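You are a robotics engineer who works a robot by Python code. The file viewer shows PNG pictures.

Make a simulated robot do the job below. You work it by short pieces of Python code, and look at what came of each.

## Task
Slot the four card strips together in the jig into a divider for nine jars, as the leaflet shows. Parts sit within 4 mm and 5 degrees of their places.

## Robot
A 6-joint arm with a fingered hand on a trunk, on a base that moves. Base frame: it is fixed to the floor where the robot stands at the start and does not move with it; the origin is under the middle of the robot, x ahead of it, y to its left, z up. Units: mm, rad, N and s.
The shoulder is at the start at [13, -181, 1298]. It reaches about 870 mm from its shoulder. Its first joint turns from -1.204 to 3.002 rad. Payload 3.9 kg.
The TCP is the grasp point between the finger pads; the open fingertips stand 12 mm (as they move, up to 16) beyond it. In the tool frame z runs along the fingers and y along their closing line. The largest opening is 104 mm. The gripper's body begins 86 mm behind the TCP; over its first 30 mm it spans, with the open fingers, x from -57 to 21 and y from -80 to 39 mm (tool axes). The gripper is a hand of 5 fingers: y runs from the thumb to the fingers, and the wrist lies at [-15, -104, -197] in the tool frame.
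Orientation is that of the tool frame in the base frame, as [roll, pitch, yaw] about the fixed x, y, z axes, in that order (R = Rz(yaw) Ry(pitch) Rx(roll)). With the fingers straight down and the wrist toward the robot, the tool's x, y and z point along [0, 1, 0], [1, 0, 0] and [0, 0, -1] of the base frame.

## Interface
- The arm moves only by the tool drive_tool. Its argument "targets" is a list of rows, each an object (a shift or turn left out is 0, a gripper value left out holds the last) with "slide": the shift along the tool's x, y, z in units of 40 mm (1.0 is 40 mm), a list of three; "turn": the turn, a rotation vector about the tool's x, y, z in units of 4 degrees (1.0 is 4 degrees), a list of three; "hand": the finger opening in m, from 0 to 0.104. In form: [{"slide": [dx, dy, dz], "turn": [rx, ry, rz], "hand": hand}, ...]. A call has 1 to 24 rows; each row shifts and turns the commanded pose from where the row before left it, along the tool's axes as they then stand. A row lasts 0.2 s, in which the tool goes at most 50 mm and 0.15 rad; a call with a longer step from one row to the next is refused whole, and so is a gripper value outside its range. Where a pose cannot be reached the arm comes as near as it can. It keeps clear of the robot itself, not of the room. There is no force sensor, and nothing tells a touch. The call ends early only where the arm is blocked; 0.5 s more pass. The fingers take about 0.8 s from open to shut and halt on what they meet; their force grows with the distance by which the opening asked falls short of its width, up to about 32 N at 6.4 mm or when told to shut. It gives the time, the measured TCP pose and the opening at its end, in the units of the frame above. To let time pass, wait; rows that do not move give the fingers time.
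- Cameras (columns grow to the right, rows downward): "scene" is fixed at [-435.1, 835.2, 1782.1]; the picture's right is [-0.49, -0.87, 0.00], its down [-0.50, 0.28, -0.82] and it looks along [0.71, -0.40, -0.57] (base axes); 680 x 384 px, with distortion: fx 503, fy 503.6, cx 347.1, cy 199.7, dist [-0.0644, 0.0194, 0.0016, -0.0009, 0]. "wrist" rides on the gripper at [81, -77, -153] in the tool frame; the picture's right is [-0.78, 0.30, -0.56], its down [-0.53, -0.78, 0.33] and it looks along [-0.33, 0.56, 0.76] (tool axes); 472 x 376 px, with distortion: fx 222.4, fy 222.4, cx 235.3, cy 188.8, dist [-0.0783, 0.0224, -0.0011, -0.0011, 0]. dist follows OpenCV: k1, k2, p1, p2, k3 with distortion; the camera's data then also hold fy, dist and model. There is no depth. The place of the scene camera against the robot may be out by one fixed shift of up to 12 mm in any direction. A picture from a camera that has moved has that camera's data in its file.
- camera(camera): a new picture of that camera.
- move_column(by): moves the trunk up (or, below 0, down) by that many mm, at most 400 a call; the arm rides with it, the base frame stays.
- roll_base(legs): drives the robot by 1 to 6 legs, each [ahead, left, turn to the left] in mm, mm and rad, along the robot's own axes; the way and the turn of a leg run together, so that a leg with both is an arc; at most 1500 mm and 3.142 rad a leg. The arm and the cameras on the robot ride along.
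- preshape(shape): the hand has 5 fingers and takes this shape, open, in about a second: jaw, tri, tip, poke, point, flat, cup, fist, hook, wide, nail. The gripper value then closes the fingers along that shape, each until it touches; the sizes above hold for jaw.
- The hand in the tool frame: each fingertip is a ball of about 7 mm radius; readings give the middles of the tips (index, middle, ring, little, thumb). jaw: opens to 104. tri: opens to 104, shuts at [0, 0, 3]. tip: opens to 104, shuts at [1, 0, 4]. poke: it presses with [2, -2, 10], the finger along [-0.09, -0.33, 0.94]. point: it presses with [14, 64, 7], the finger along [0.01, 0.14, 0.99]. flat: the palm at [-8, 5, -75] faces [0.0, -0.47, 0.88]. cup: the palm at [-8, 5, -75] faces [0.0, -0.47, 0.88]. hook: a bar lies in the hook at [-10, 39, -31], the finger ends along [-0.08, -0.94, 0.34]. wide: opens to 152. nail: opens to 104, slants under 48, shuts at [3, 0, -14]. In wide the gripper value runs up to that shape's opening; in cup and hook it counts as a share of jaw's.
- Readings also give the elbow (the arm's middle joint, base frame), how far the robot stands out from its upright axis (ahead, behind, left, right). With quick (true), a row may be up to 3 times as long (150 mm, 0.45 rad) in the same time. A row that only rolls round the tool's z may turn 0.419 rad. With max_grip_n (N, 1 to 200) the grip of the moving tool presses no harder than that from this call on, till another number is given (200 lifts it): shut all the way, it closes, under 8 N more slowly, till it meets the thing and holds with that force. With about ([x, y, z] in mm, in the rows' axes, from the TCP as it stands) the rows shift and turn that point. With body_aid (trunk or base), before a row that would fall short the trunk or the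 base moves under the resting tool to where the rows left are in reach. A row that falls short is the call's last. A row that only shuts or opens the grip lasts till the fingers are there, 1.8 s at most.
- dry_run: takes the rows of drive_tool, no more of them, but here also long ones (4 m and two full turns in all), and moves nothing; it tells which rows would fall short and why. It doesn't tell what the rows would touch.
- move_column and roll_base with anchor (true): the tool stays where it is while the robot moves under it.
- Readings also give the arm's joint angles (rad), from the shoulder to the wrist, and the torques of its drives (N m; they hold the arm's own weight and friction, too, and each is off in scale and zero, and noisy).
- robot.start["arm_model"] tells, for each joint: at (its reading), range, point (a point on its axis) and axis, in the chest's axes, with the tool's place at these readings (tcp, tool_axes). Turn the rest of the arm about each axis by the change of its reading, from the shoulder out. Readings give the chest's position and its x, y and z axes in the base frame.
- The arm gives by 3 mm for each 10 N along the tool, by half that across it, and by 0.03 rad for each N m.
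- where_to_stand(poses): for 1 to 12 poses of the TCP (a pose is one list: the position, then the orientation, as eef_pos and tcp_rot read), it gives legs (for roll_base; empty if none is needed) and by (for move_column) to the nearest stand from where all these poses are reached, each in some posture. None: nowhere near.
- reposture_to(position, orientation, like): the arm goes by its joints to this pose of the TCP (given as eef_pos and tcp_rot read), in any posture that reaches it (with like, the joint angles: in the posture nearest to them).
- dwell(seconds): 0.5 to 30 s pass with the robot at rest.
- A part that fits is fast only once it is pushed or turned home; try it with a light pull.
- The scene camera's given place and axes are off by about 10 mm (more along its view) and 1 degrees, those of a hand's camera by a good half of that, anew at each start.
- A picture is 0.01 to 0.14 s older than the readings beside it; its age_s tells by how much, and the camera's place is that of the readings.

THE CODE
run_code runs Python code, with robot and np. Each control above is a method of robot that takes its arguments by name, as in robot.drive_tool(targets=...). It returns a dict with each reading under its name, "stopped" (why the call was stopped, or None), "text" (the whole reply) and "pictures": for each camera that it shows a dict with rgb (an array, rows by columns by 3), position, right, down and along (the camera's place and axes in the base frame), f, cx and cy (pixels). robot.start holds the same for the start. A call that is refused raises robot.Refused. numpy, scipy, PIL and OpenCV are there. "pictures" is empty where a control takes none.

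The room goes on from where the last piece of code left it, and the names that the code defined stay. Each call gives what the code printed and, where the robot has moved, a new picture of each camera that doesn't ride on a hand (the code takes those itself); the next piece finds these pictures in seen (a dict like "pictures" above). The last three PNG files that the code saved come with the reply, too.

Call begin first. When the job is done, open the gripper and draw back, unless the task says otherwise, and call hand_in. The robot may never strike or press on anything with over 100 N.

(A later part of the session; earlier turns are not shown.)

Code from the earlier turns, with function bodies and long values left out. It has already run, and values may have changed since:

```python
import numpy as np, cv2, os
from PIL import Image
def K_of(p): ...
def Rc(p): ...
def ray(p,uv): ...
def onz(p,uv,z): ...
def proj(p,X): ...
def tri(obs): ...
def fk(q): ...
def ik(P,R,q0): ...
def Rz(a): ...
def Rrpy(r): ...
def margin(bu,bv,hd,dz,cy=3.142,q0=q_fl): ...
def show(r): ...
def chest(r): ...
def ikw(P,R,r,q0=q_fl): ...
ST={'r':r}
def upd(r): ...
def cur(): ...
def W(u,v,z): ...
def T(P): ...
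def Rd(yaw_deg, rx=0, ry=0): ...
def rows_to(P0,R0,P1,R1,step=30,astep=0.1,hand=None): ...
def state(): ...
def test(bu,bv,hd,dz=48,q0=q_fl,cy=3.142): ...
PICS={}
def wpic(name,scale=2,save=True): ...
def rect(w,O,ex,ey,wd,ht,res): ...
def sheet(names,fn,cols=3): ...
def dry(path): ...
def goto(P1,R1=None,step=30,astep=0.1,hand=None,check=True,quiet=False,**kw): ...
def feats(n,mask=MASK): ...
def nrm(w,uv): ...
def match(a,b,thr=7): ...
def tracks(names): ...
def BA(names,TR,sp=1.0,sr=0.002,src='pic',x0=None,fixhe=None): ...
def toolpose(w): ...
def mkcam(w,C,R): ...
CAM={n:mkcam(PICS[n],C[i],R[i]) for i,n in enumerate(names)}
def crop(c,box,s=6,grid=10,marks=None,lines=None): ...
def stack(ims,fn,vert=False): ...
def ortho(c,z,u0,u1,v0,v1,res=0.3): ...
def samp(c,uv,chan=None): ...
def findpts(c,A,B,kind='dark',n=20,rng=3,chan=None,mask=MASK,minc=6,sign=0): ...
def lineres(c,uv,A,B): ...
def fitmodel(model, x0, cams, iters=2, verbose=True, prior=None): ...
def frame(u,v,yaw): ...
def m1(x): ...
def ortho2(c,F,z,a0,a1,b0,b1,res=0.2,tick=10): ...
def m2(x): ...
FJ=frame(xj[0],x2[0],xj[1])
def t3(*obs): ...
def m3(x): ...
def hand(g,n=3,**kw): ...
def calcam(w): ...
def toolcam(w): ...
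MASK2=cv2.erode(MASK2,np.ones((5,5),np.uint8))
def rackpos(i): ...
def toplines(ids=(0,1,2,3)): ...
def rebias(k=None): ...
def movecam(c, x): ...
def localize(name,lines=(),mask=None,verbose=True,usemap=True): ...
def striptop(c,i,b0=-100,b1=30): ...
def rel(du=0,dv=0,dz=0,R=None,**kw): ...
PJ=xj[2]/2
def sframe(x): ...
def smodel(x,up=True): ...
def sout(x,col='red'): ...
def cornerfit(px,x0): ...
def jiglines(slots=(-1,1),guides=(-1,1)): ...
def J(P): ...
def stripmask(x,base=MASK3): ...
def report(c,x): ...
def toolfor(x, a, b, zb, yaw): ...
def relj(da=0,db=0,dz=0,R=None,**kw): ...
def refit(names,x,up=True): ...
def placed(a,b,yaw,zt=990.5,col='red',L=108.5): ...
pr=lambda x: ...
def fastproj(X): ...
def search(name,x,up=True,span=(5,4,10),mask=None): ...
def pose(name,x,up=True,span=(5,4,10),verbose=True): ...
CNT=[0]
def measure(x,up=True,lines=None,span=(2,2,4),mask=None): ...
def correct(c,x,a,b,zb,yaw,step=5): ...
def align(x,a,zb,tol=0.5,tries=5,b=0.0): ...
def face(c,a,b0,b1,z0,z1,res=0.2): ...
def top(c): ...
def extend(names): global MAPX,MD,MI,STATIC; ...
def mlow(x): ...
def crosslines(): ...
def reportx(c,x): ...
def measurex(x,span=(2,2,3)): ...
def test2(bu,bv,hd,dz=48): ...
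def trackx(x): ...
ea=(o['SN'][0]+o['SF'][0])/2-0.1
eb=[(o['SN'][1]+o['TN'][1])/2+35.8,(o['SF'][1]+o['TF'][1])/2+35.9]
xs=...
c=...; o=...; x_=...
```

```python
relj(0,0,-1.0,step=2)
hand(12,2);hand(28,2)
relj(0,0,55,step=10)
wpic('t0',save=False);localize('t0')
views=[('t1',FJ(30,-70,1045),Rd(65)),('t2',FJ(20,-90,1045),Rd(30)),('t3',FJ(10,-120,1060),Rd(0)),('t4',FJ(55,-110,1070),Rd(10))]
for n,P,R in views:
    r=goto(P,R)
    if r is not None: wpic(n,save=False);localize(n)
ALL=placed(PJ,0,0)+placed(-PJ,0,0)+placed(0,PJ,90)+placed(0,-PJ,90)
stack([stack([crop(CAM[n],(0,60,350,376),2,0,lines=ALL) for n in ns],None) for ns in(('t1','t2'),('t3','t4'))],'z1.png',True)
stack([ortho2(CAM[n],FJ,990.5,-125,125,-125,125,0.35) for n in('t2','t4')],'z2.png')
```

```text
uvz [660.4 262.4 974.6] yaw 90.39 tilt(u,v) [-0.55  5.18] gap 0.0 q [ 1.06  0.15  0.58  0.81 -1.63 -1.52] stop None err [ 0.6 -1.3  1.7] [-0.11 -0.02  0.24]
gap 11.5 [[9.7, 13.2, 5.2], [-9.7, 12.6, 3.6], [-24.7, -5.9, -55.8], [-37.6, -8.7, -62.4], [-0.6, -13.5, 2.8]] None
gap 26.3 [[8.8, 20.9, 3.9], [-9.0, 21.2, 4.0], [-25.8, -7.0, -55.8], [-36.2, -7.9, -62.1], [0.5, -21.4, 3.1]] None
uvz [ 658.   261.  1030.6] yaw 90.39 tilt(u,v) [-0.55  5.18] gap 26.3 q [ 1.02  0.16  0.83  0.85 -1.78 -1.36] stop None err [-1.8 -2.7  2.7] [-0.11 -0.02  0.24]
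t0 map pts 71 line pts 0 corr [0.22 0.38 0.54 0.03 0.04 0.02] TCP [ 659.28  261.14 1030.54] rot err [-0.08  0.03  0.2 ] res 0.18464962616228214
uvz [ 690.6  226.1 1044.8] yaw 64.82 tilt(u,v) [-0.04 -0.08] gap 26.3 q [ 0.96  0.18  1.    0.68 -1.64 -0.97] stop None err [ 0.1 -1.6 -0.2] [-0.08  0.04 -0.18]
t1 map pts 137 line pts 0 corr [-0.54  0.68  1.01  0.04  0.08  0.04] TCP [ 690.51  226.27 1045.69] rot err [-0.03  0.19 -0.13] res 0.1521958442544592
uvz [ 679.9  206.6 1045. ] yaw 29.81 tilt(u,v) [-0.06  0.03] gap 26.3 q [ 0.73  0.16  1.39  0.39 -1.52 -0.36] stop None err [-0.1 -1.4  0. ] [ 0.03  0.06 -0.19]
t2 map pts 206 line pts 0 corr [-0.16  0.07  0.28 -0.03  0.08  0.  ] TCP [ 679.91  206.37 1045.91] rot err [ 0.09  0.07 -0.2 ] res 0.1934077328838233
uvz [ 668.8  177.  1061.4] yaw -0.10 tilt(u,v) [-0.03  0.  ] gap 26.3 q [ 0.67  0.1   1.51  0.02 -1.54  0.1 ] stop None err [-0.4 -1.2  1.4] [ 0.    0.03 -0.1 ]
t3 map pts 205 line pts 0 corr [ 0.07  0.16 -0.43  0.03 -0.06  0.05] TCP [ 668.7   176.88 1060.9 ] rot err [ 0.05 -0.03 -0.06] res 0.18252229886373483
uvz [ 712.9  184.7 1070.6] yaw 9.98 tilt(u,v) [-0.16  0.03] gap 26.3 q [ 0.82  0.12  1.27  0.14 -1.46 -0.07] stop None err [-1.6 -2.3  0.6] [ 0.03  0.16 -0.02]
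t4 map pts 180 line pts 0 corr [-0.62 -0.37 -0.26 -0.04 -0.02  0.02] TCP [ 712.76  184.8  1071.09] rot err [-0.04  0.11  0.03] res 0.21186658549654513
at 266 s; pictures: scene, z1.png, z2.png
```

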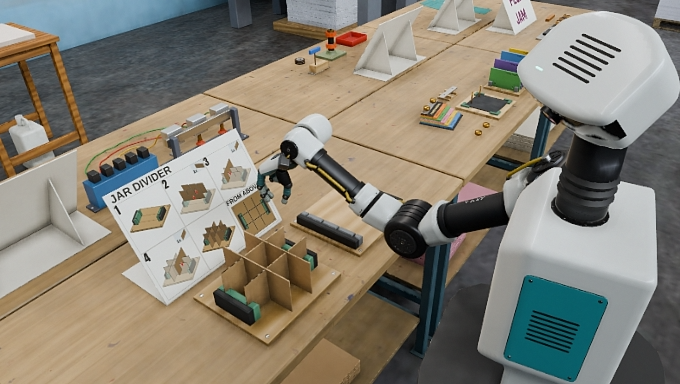

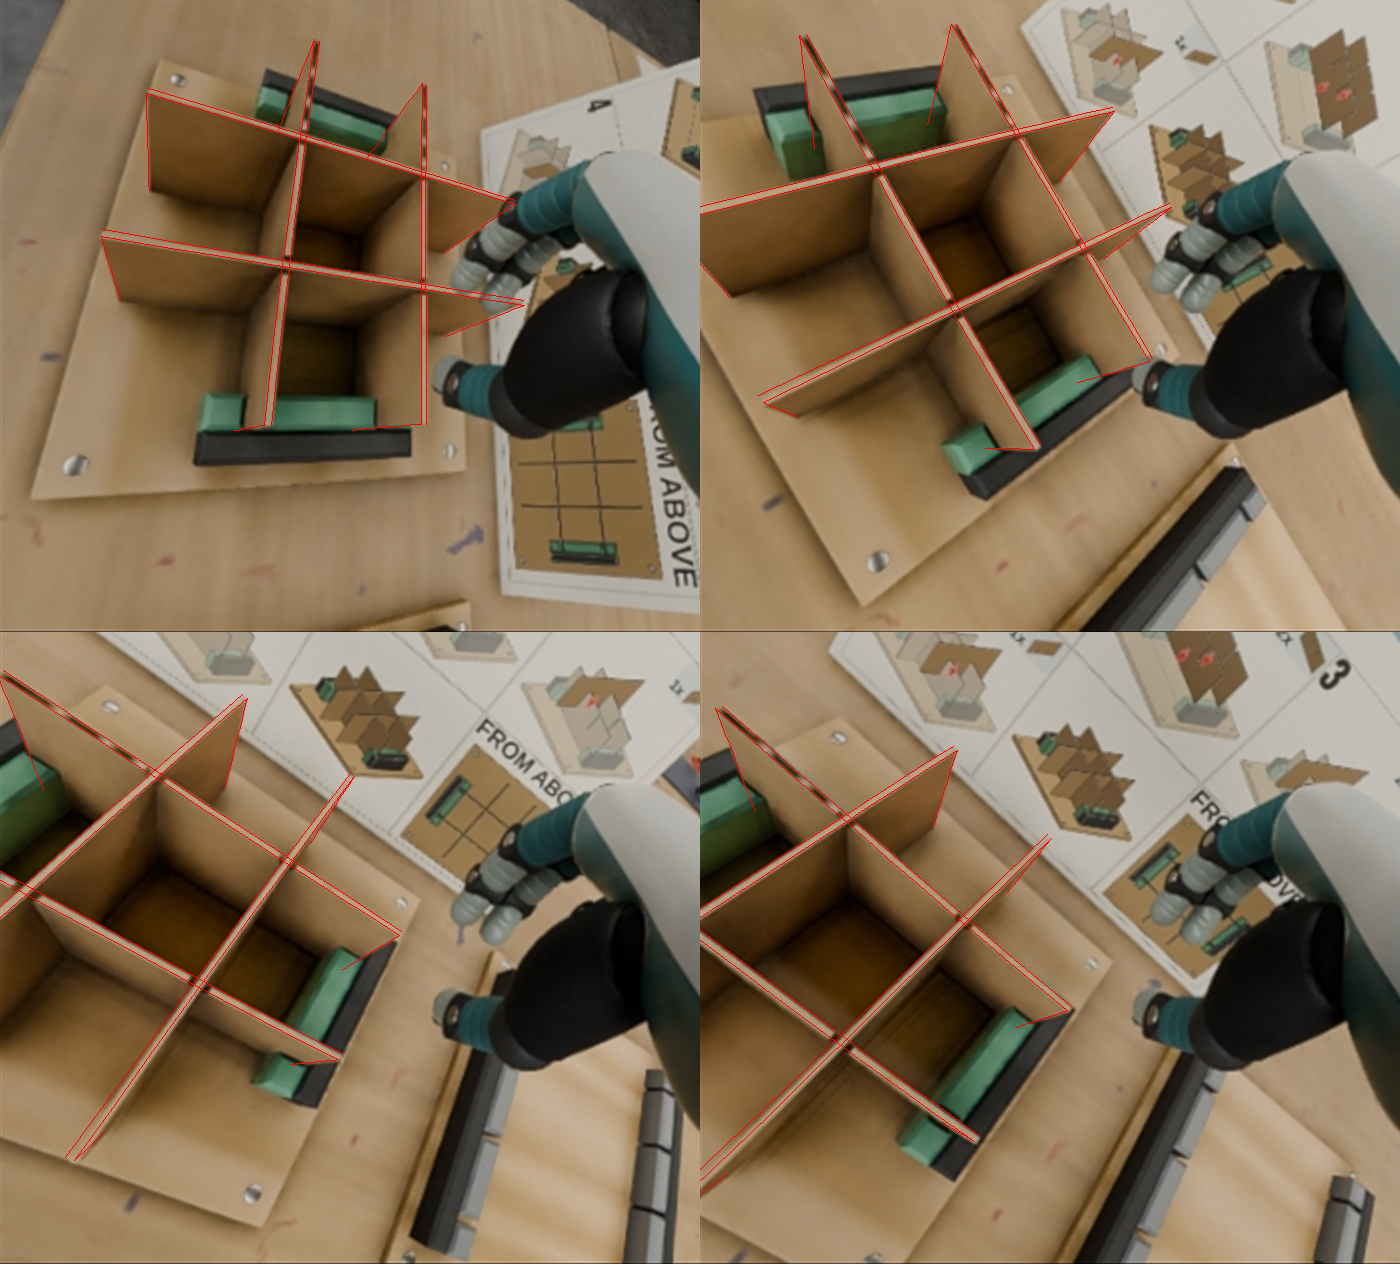

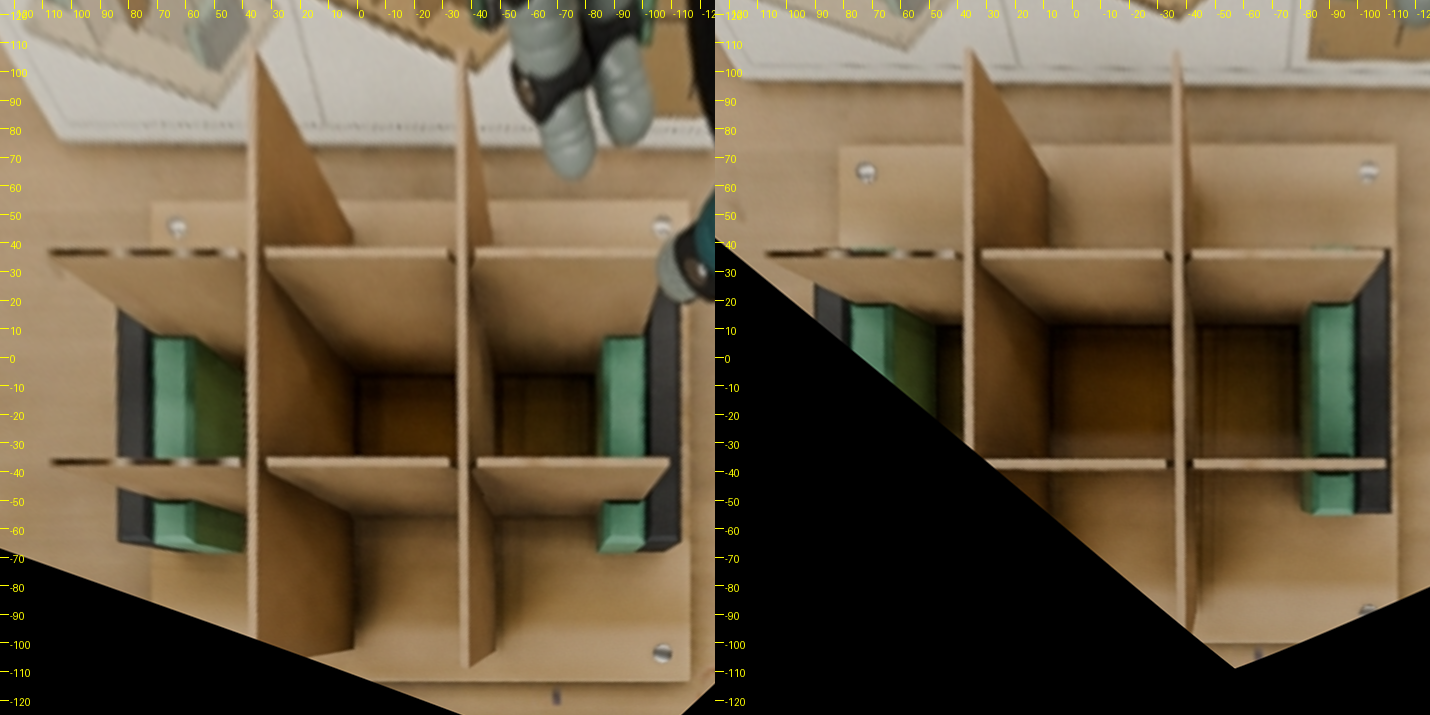

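```python
cams=[CAM[n] for n in('t0','t1','t2','t3','t4')]
o_=dict(kind='light',n=12,rng=2.5,minc=2,mask=MASK2)
for nm,s,cross in(('far',1,0),('near',-1,0),('left',1,1),('right',-1,1)):
    def m(x):
        f=lambda t:(FJ(t,x[0]+x[1]*t/100,x[2]+x[3]*t/100) if cross else FJ(x[0]+x[1]*t/100,t,x[2]+x[3]*t/100))
        return [(f(a),f(b),o_) for a,b in([(-103,-45),(-28,28)]+([(45,103)] if cross else []))]
    print(nm,end=' ');fitmodel(m,[s*PJ,0,990.5,0],cams)
a=crop(PICS['g1'],(5,0,155,140),6,0);b=crop(CAM['t4'],(170,60,260,120),8,0);stack([a],'z1.png')
goto(W(600,130,1110),Rd(0));hand(104,3)
r=goto(W(540,130,1110),Rd(0));print(r and r['text'])
s=robot.camera(camera='scene')['pictures']['scene']
Image.fromarray(s['rgb']).crop((90,120,430,360)).resize((1360,960),Image.LANCZOS).save('z2.png')
```

```text
far x [ 36.38   1.   991.18  -1.55] n 89 med 0.11 sd [0.24 0.44 0.5  0.93]
near x [-36.3   -0.02 991.66  -0.37] n 119 med 0.11 sd [0.06 0.12 0.39 0.72]
left x [ 36.21  -1.6  992.03   2.29] n 130 med 0.21 sd [0.17 0.27 0.28 0.47]
right x [-37.56   1.12 994.24   0.41] n 143 med 0.25 sd [0.06 0.09 0.32 0.57]
uvz [ 598.6  126.9 1110.8] yaw -0.16 tilt(u,v) [-0.03  0.06] gap 26.3 q [ 0.56  0.29  1.88  0.22 -1.78  0.18] stop None err [-1.4 -3.1  0.8] [ 0.06  0.03 -0.16]
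gap 102.3 [[8.9, 58.7, 2.8], [-9.3, 58.9, 4.4], [-25.8, -7.0, -55.8], [-36.2, -7.9, -62.1], [0.1, -58.4, 2.1]] None
uvz [ 539.7  127.2 1110.2] yaw -0.16 tilt(u,v) [-0.03  0.17] gap 102.3 q [ 0.41  0.37  2.13  0.29 -1.87  0.28] stop None err [-0.3 -2.8  0.2] [ 0.17  0.03 -0.16]
t: 271.0
eef_pos: [429.6, 350.6, 1110.2]
tcp_rot: [-3.141, -0.003, 2.021]
finger_gap: 102.3
shape: tri
fingertips: [[8.9, 58.7, 2.8], [-9.3, 58.9, 4.4], [-25.8, -7.0, -55.8], [-36.2, -7.9, -62.1], [0.1, -58.4, 2.1]]
joint angles: [0.41, 0.372, 0.0, 2.126, 0.295, -1.871, 0.284]
joint torques: [16.7, 4.37, 0.19, 5.03, -1.03, 0.84, 0.06]
elbow: [161.4, 187.6, 1074.7]
joints allow a turn about the tool's z of: [1.047, -1.396]
trunk travel left (down, up): [-450.0, 7.0]
robot x, y, heading: [-138.8, 353.9, 0.586]
stands out: [548.0, 287.0, 284.0, 380.0]
chest position: [-161.5, 334.0, 1346.4]
chest axes: [[0.8345, 0.551, -0.0011], [-0.551, 0.8345, 0.0027], [0.0024, -0.0017, 1.0]]
at 271 s; pictures: scene, z1.png, z2.png
```

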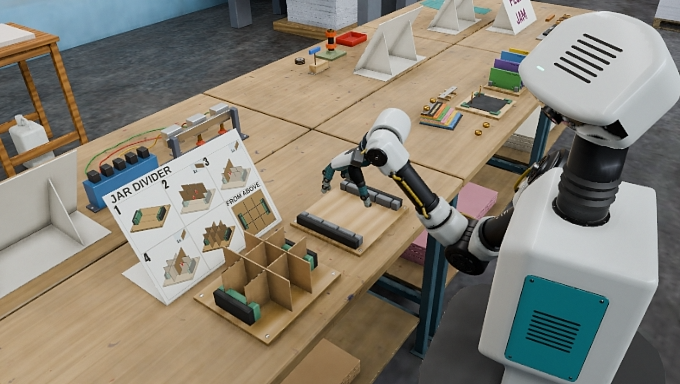

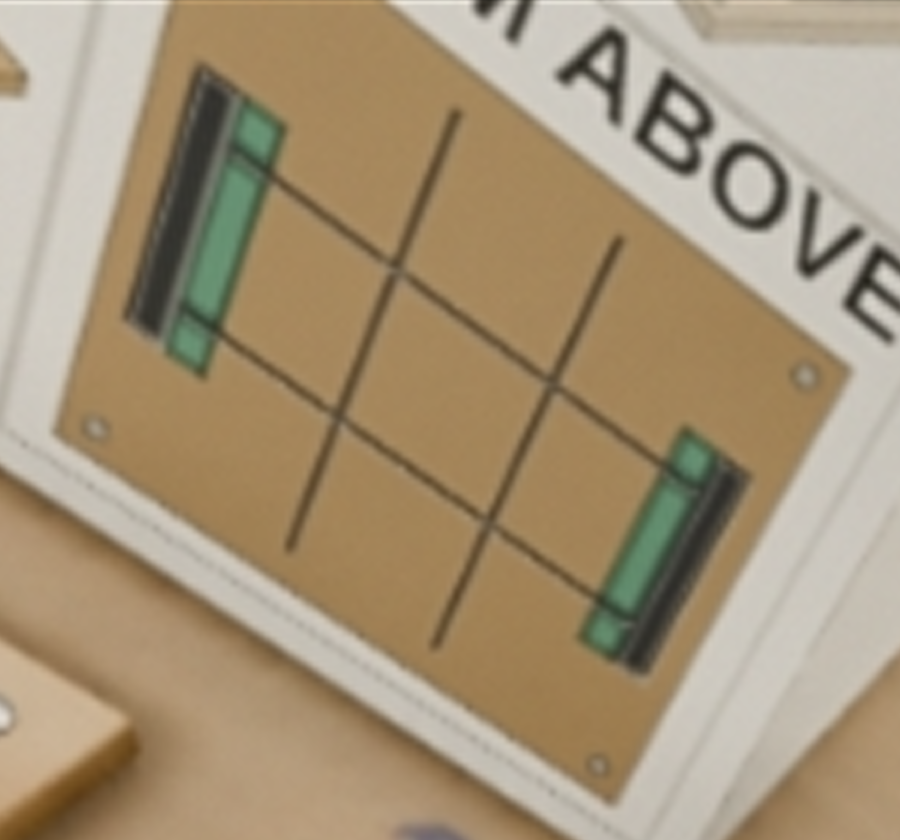

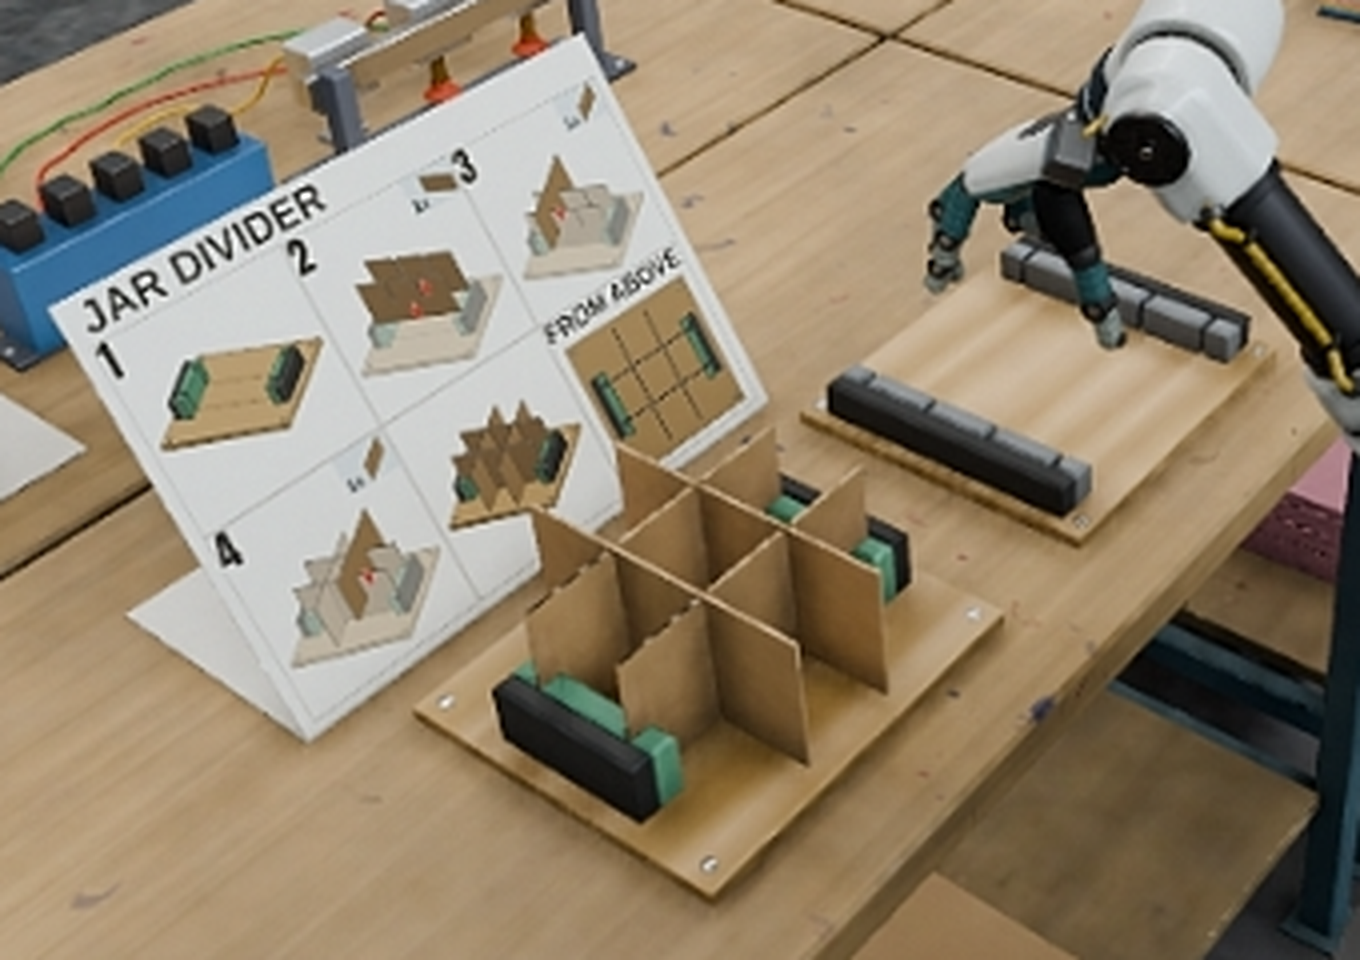

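```python
stack([ortho2(CAM[n],FJ,990.5,-115,115,-55,-18,0.2) for n in('t0','t1','t2','t3','t4')]+[ortho2(CAM[n],FJ,990.5,-115,115,18,55,0.2) for n in('t1','t2','t4')],'z1.png')
stack([crop(CAM['t1'],(40,90,280,240),6,lines=placed(0,-36.3,90,col='red'))],'z2.png')
```

```text
at 271 s; pictures: z1.png, z2.png
```

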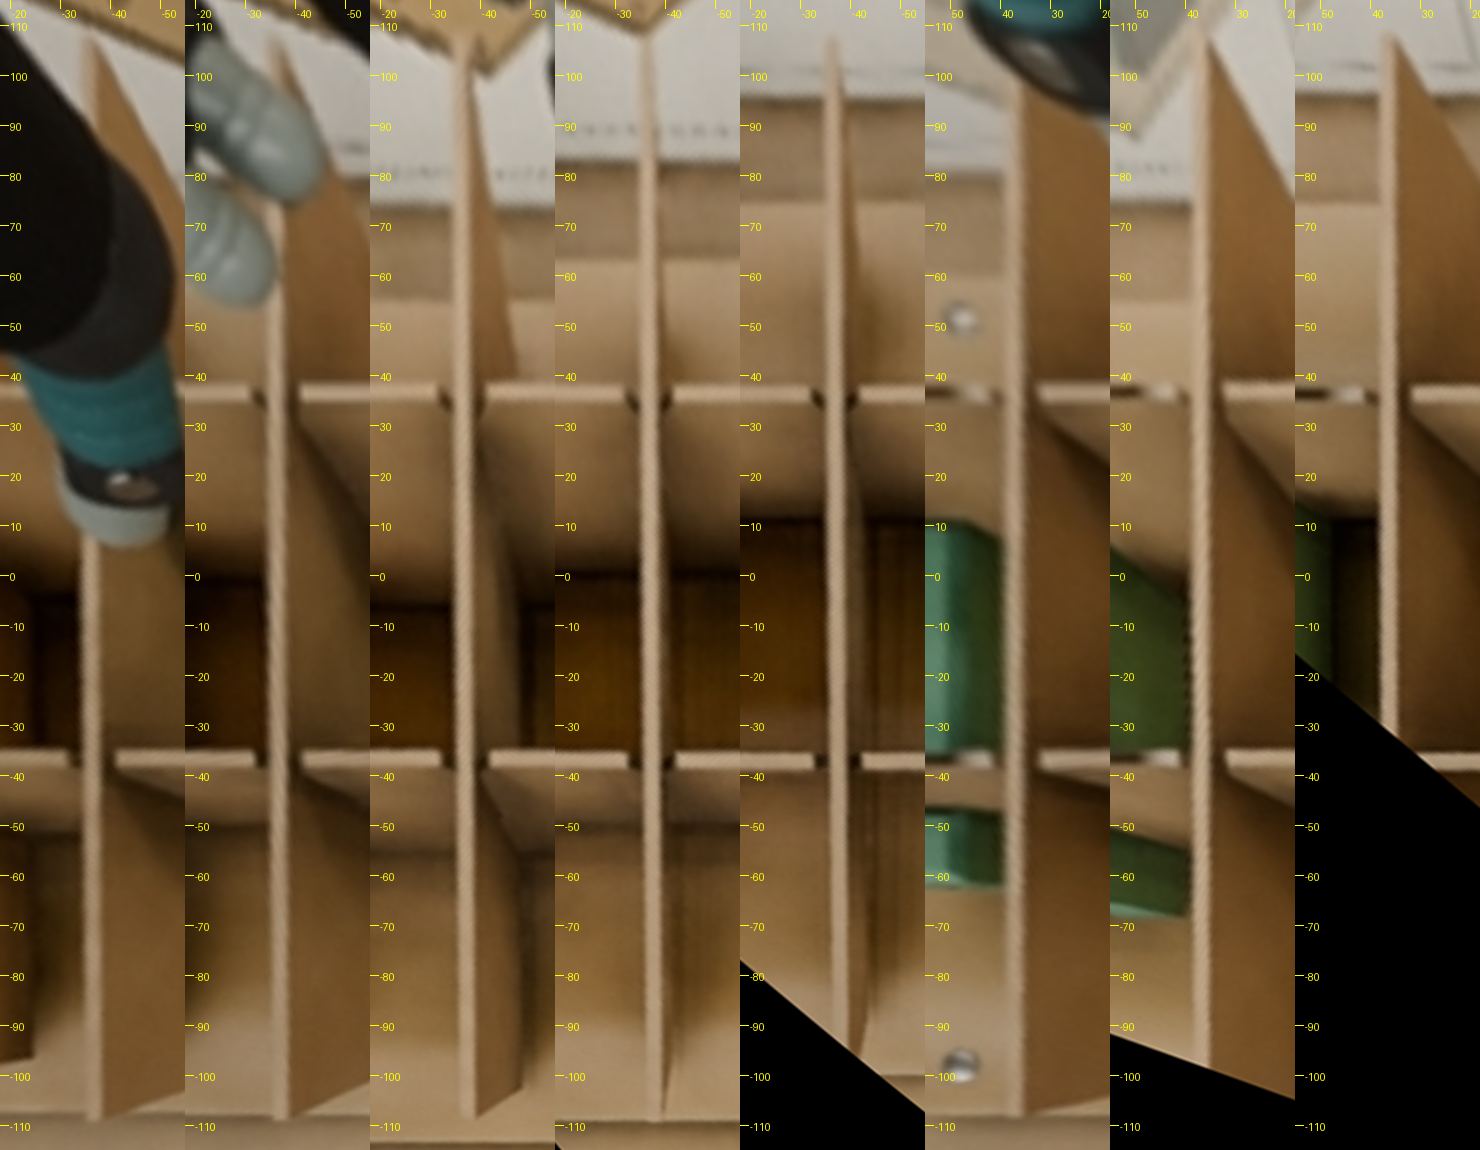

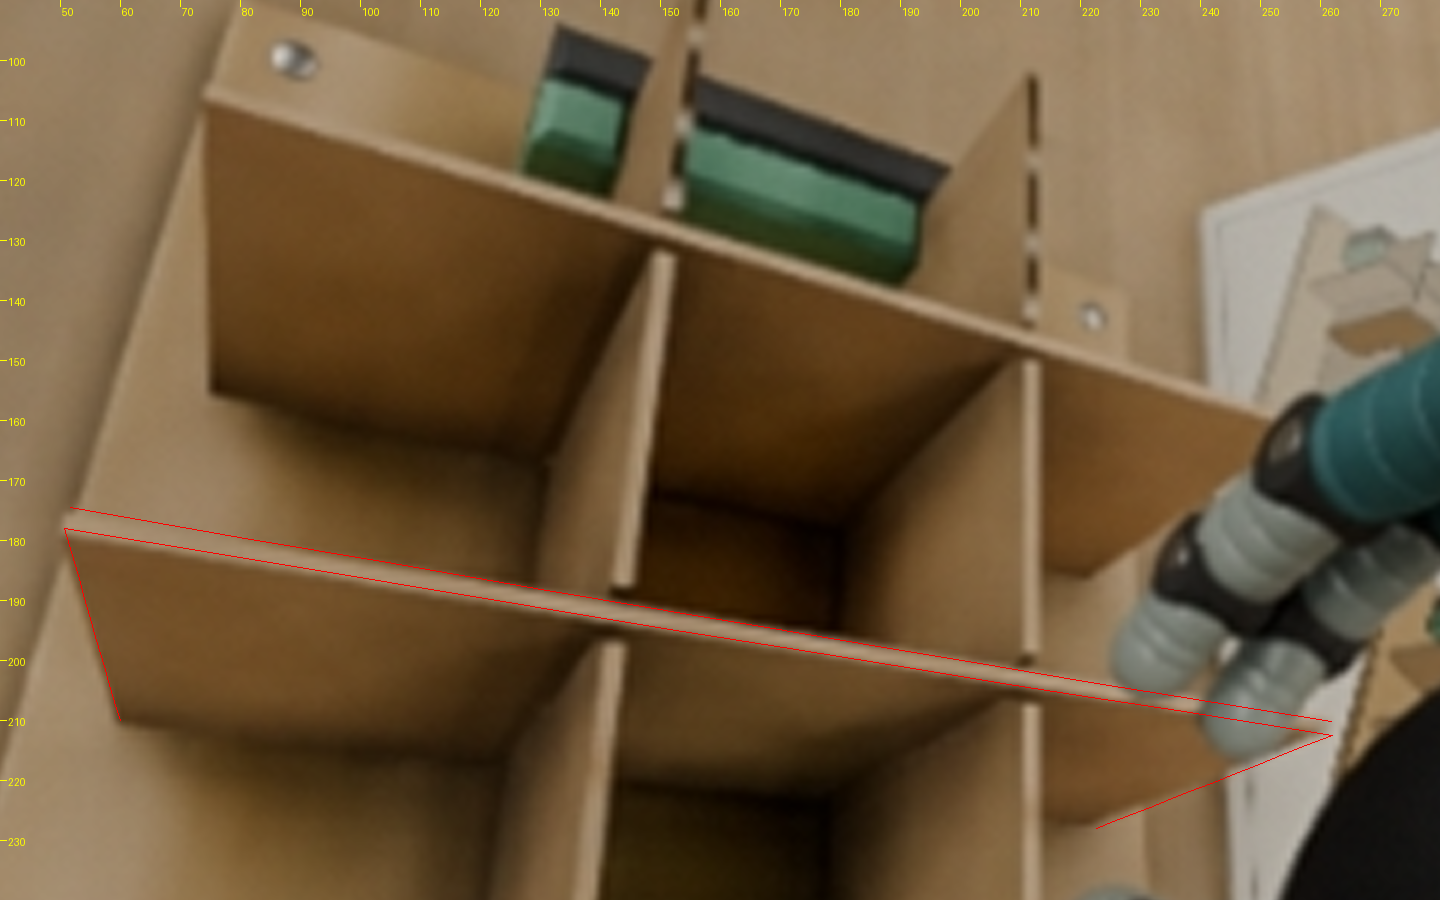

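Request:
hand_in()

```text
Handed in.
```

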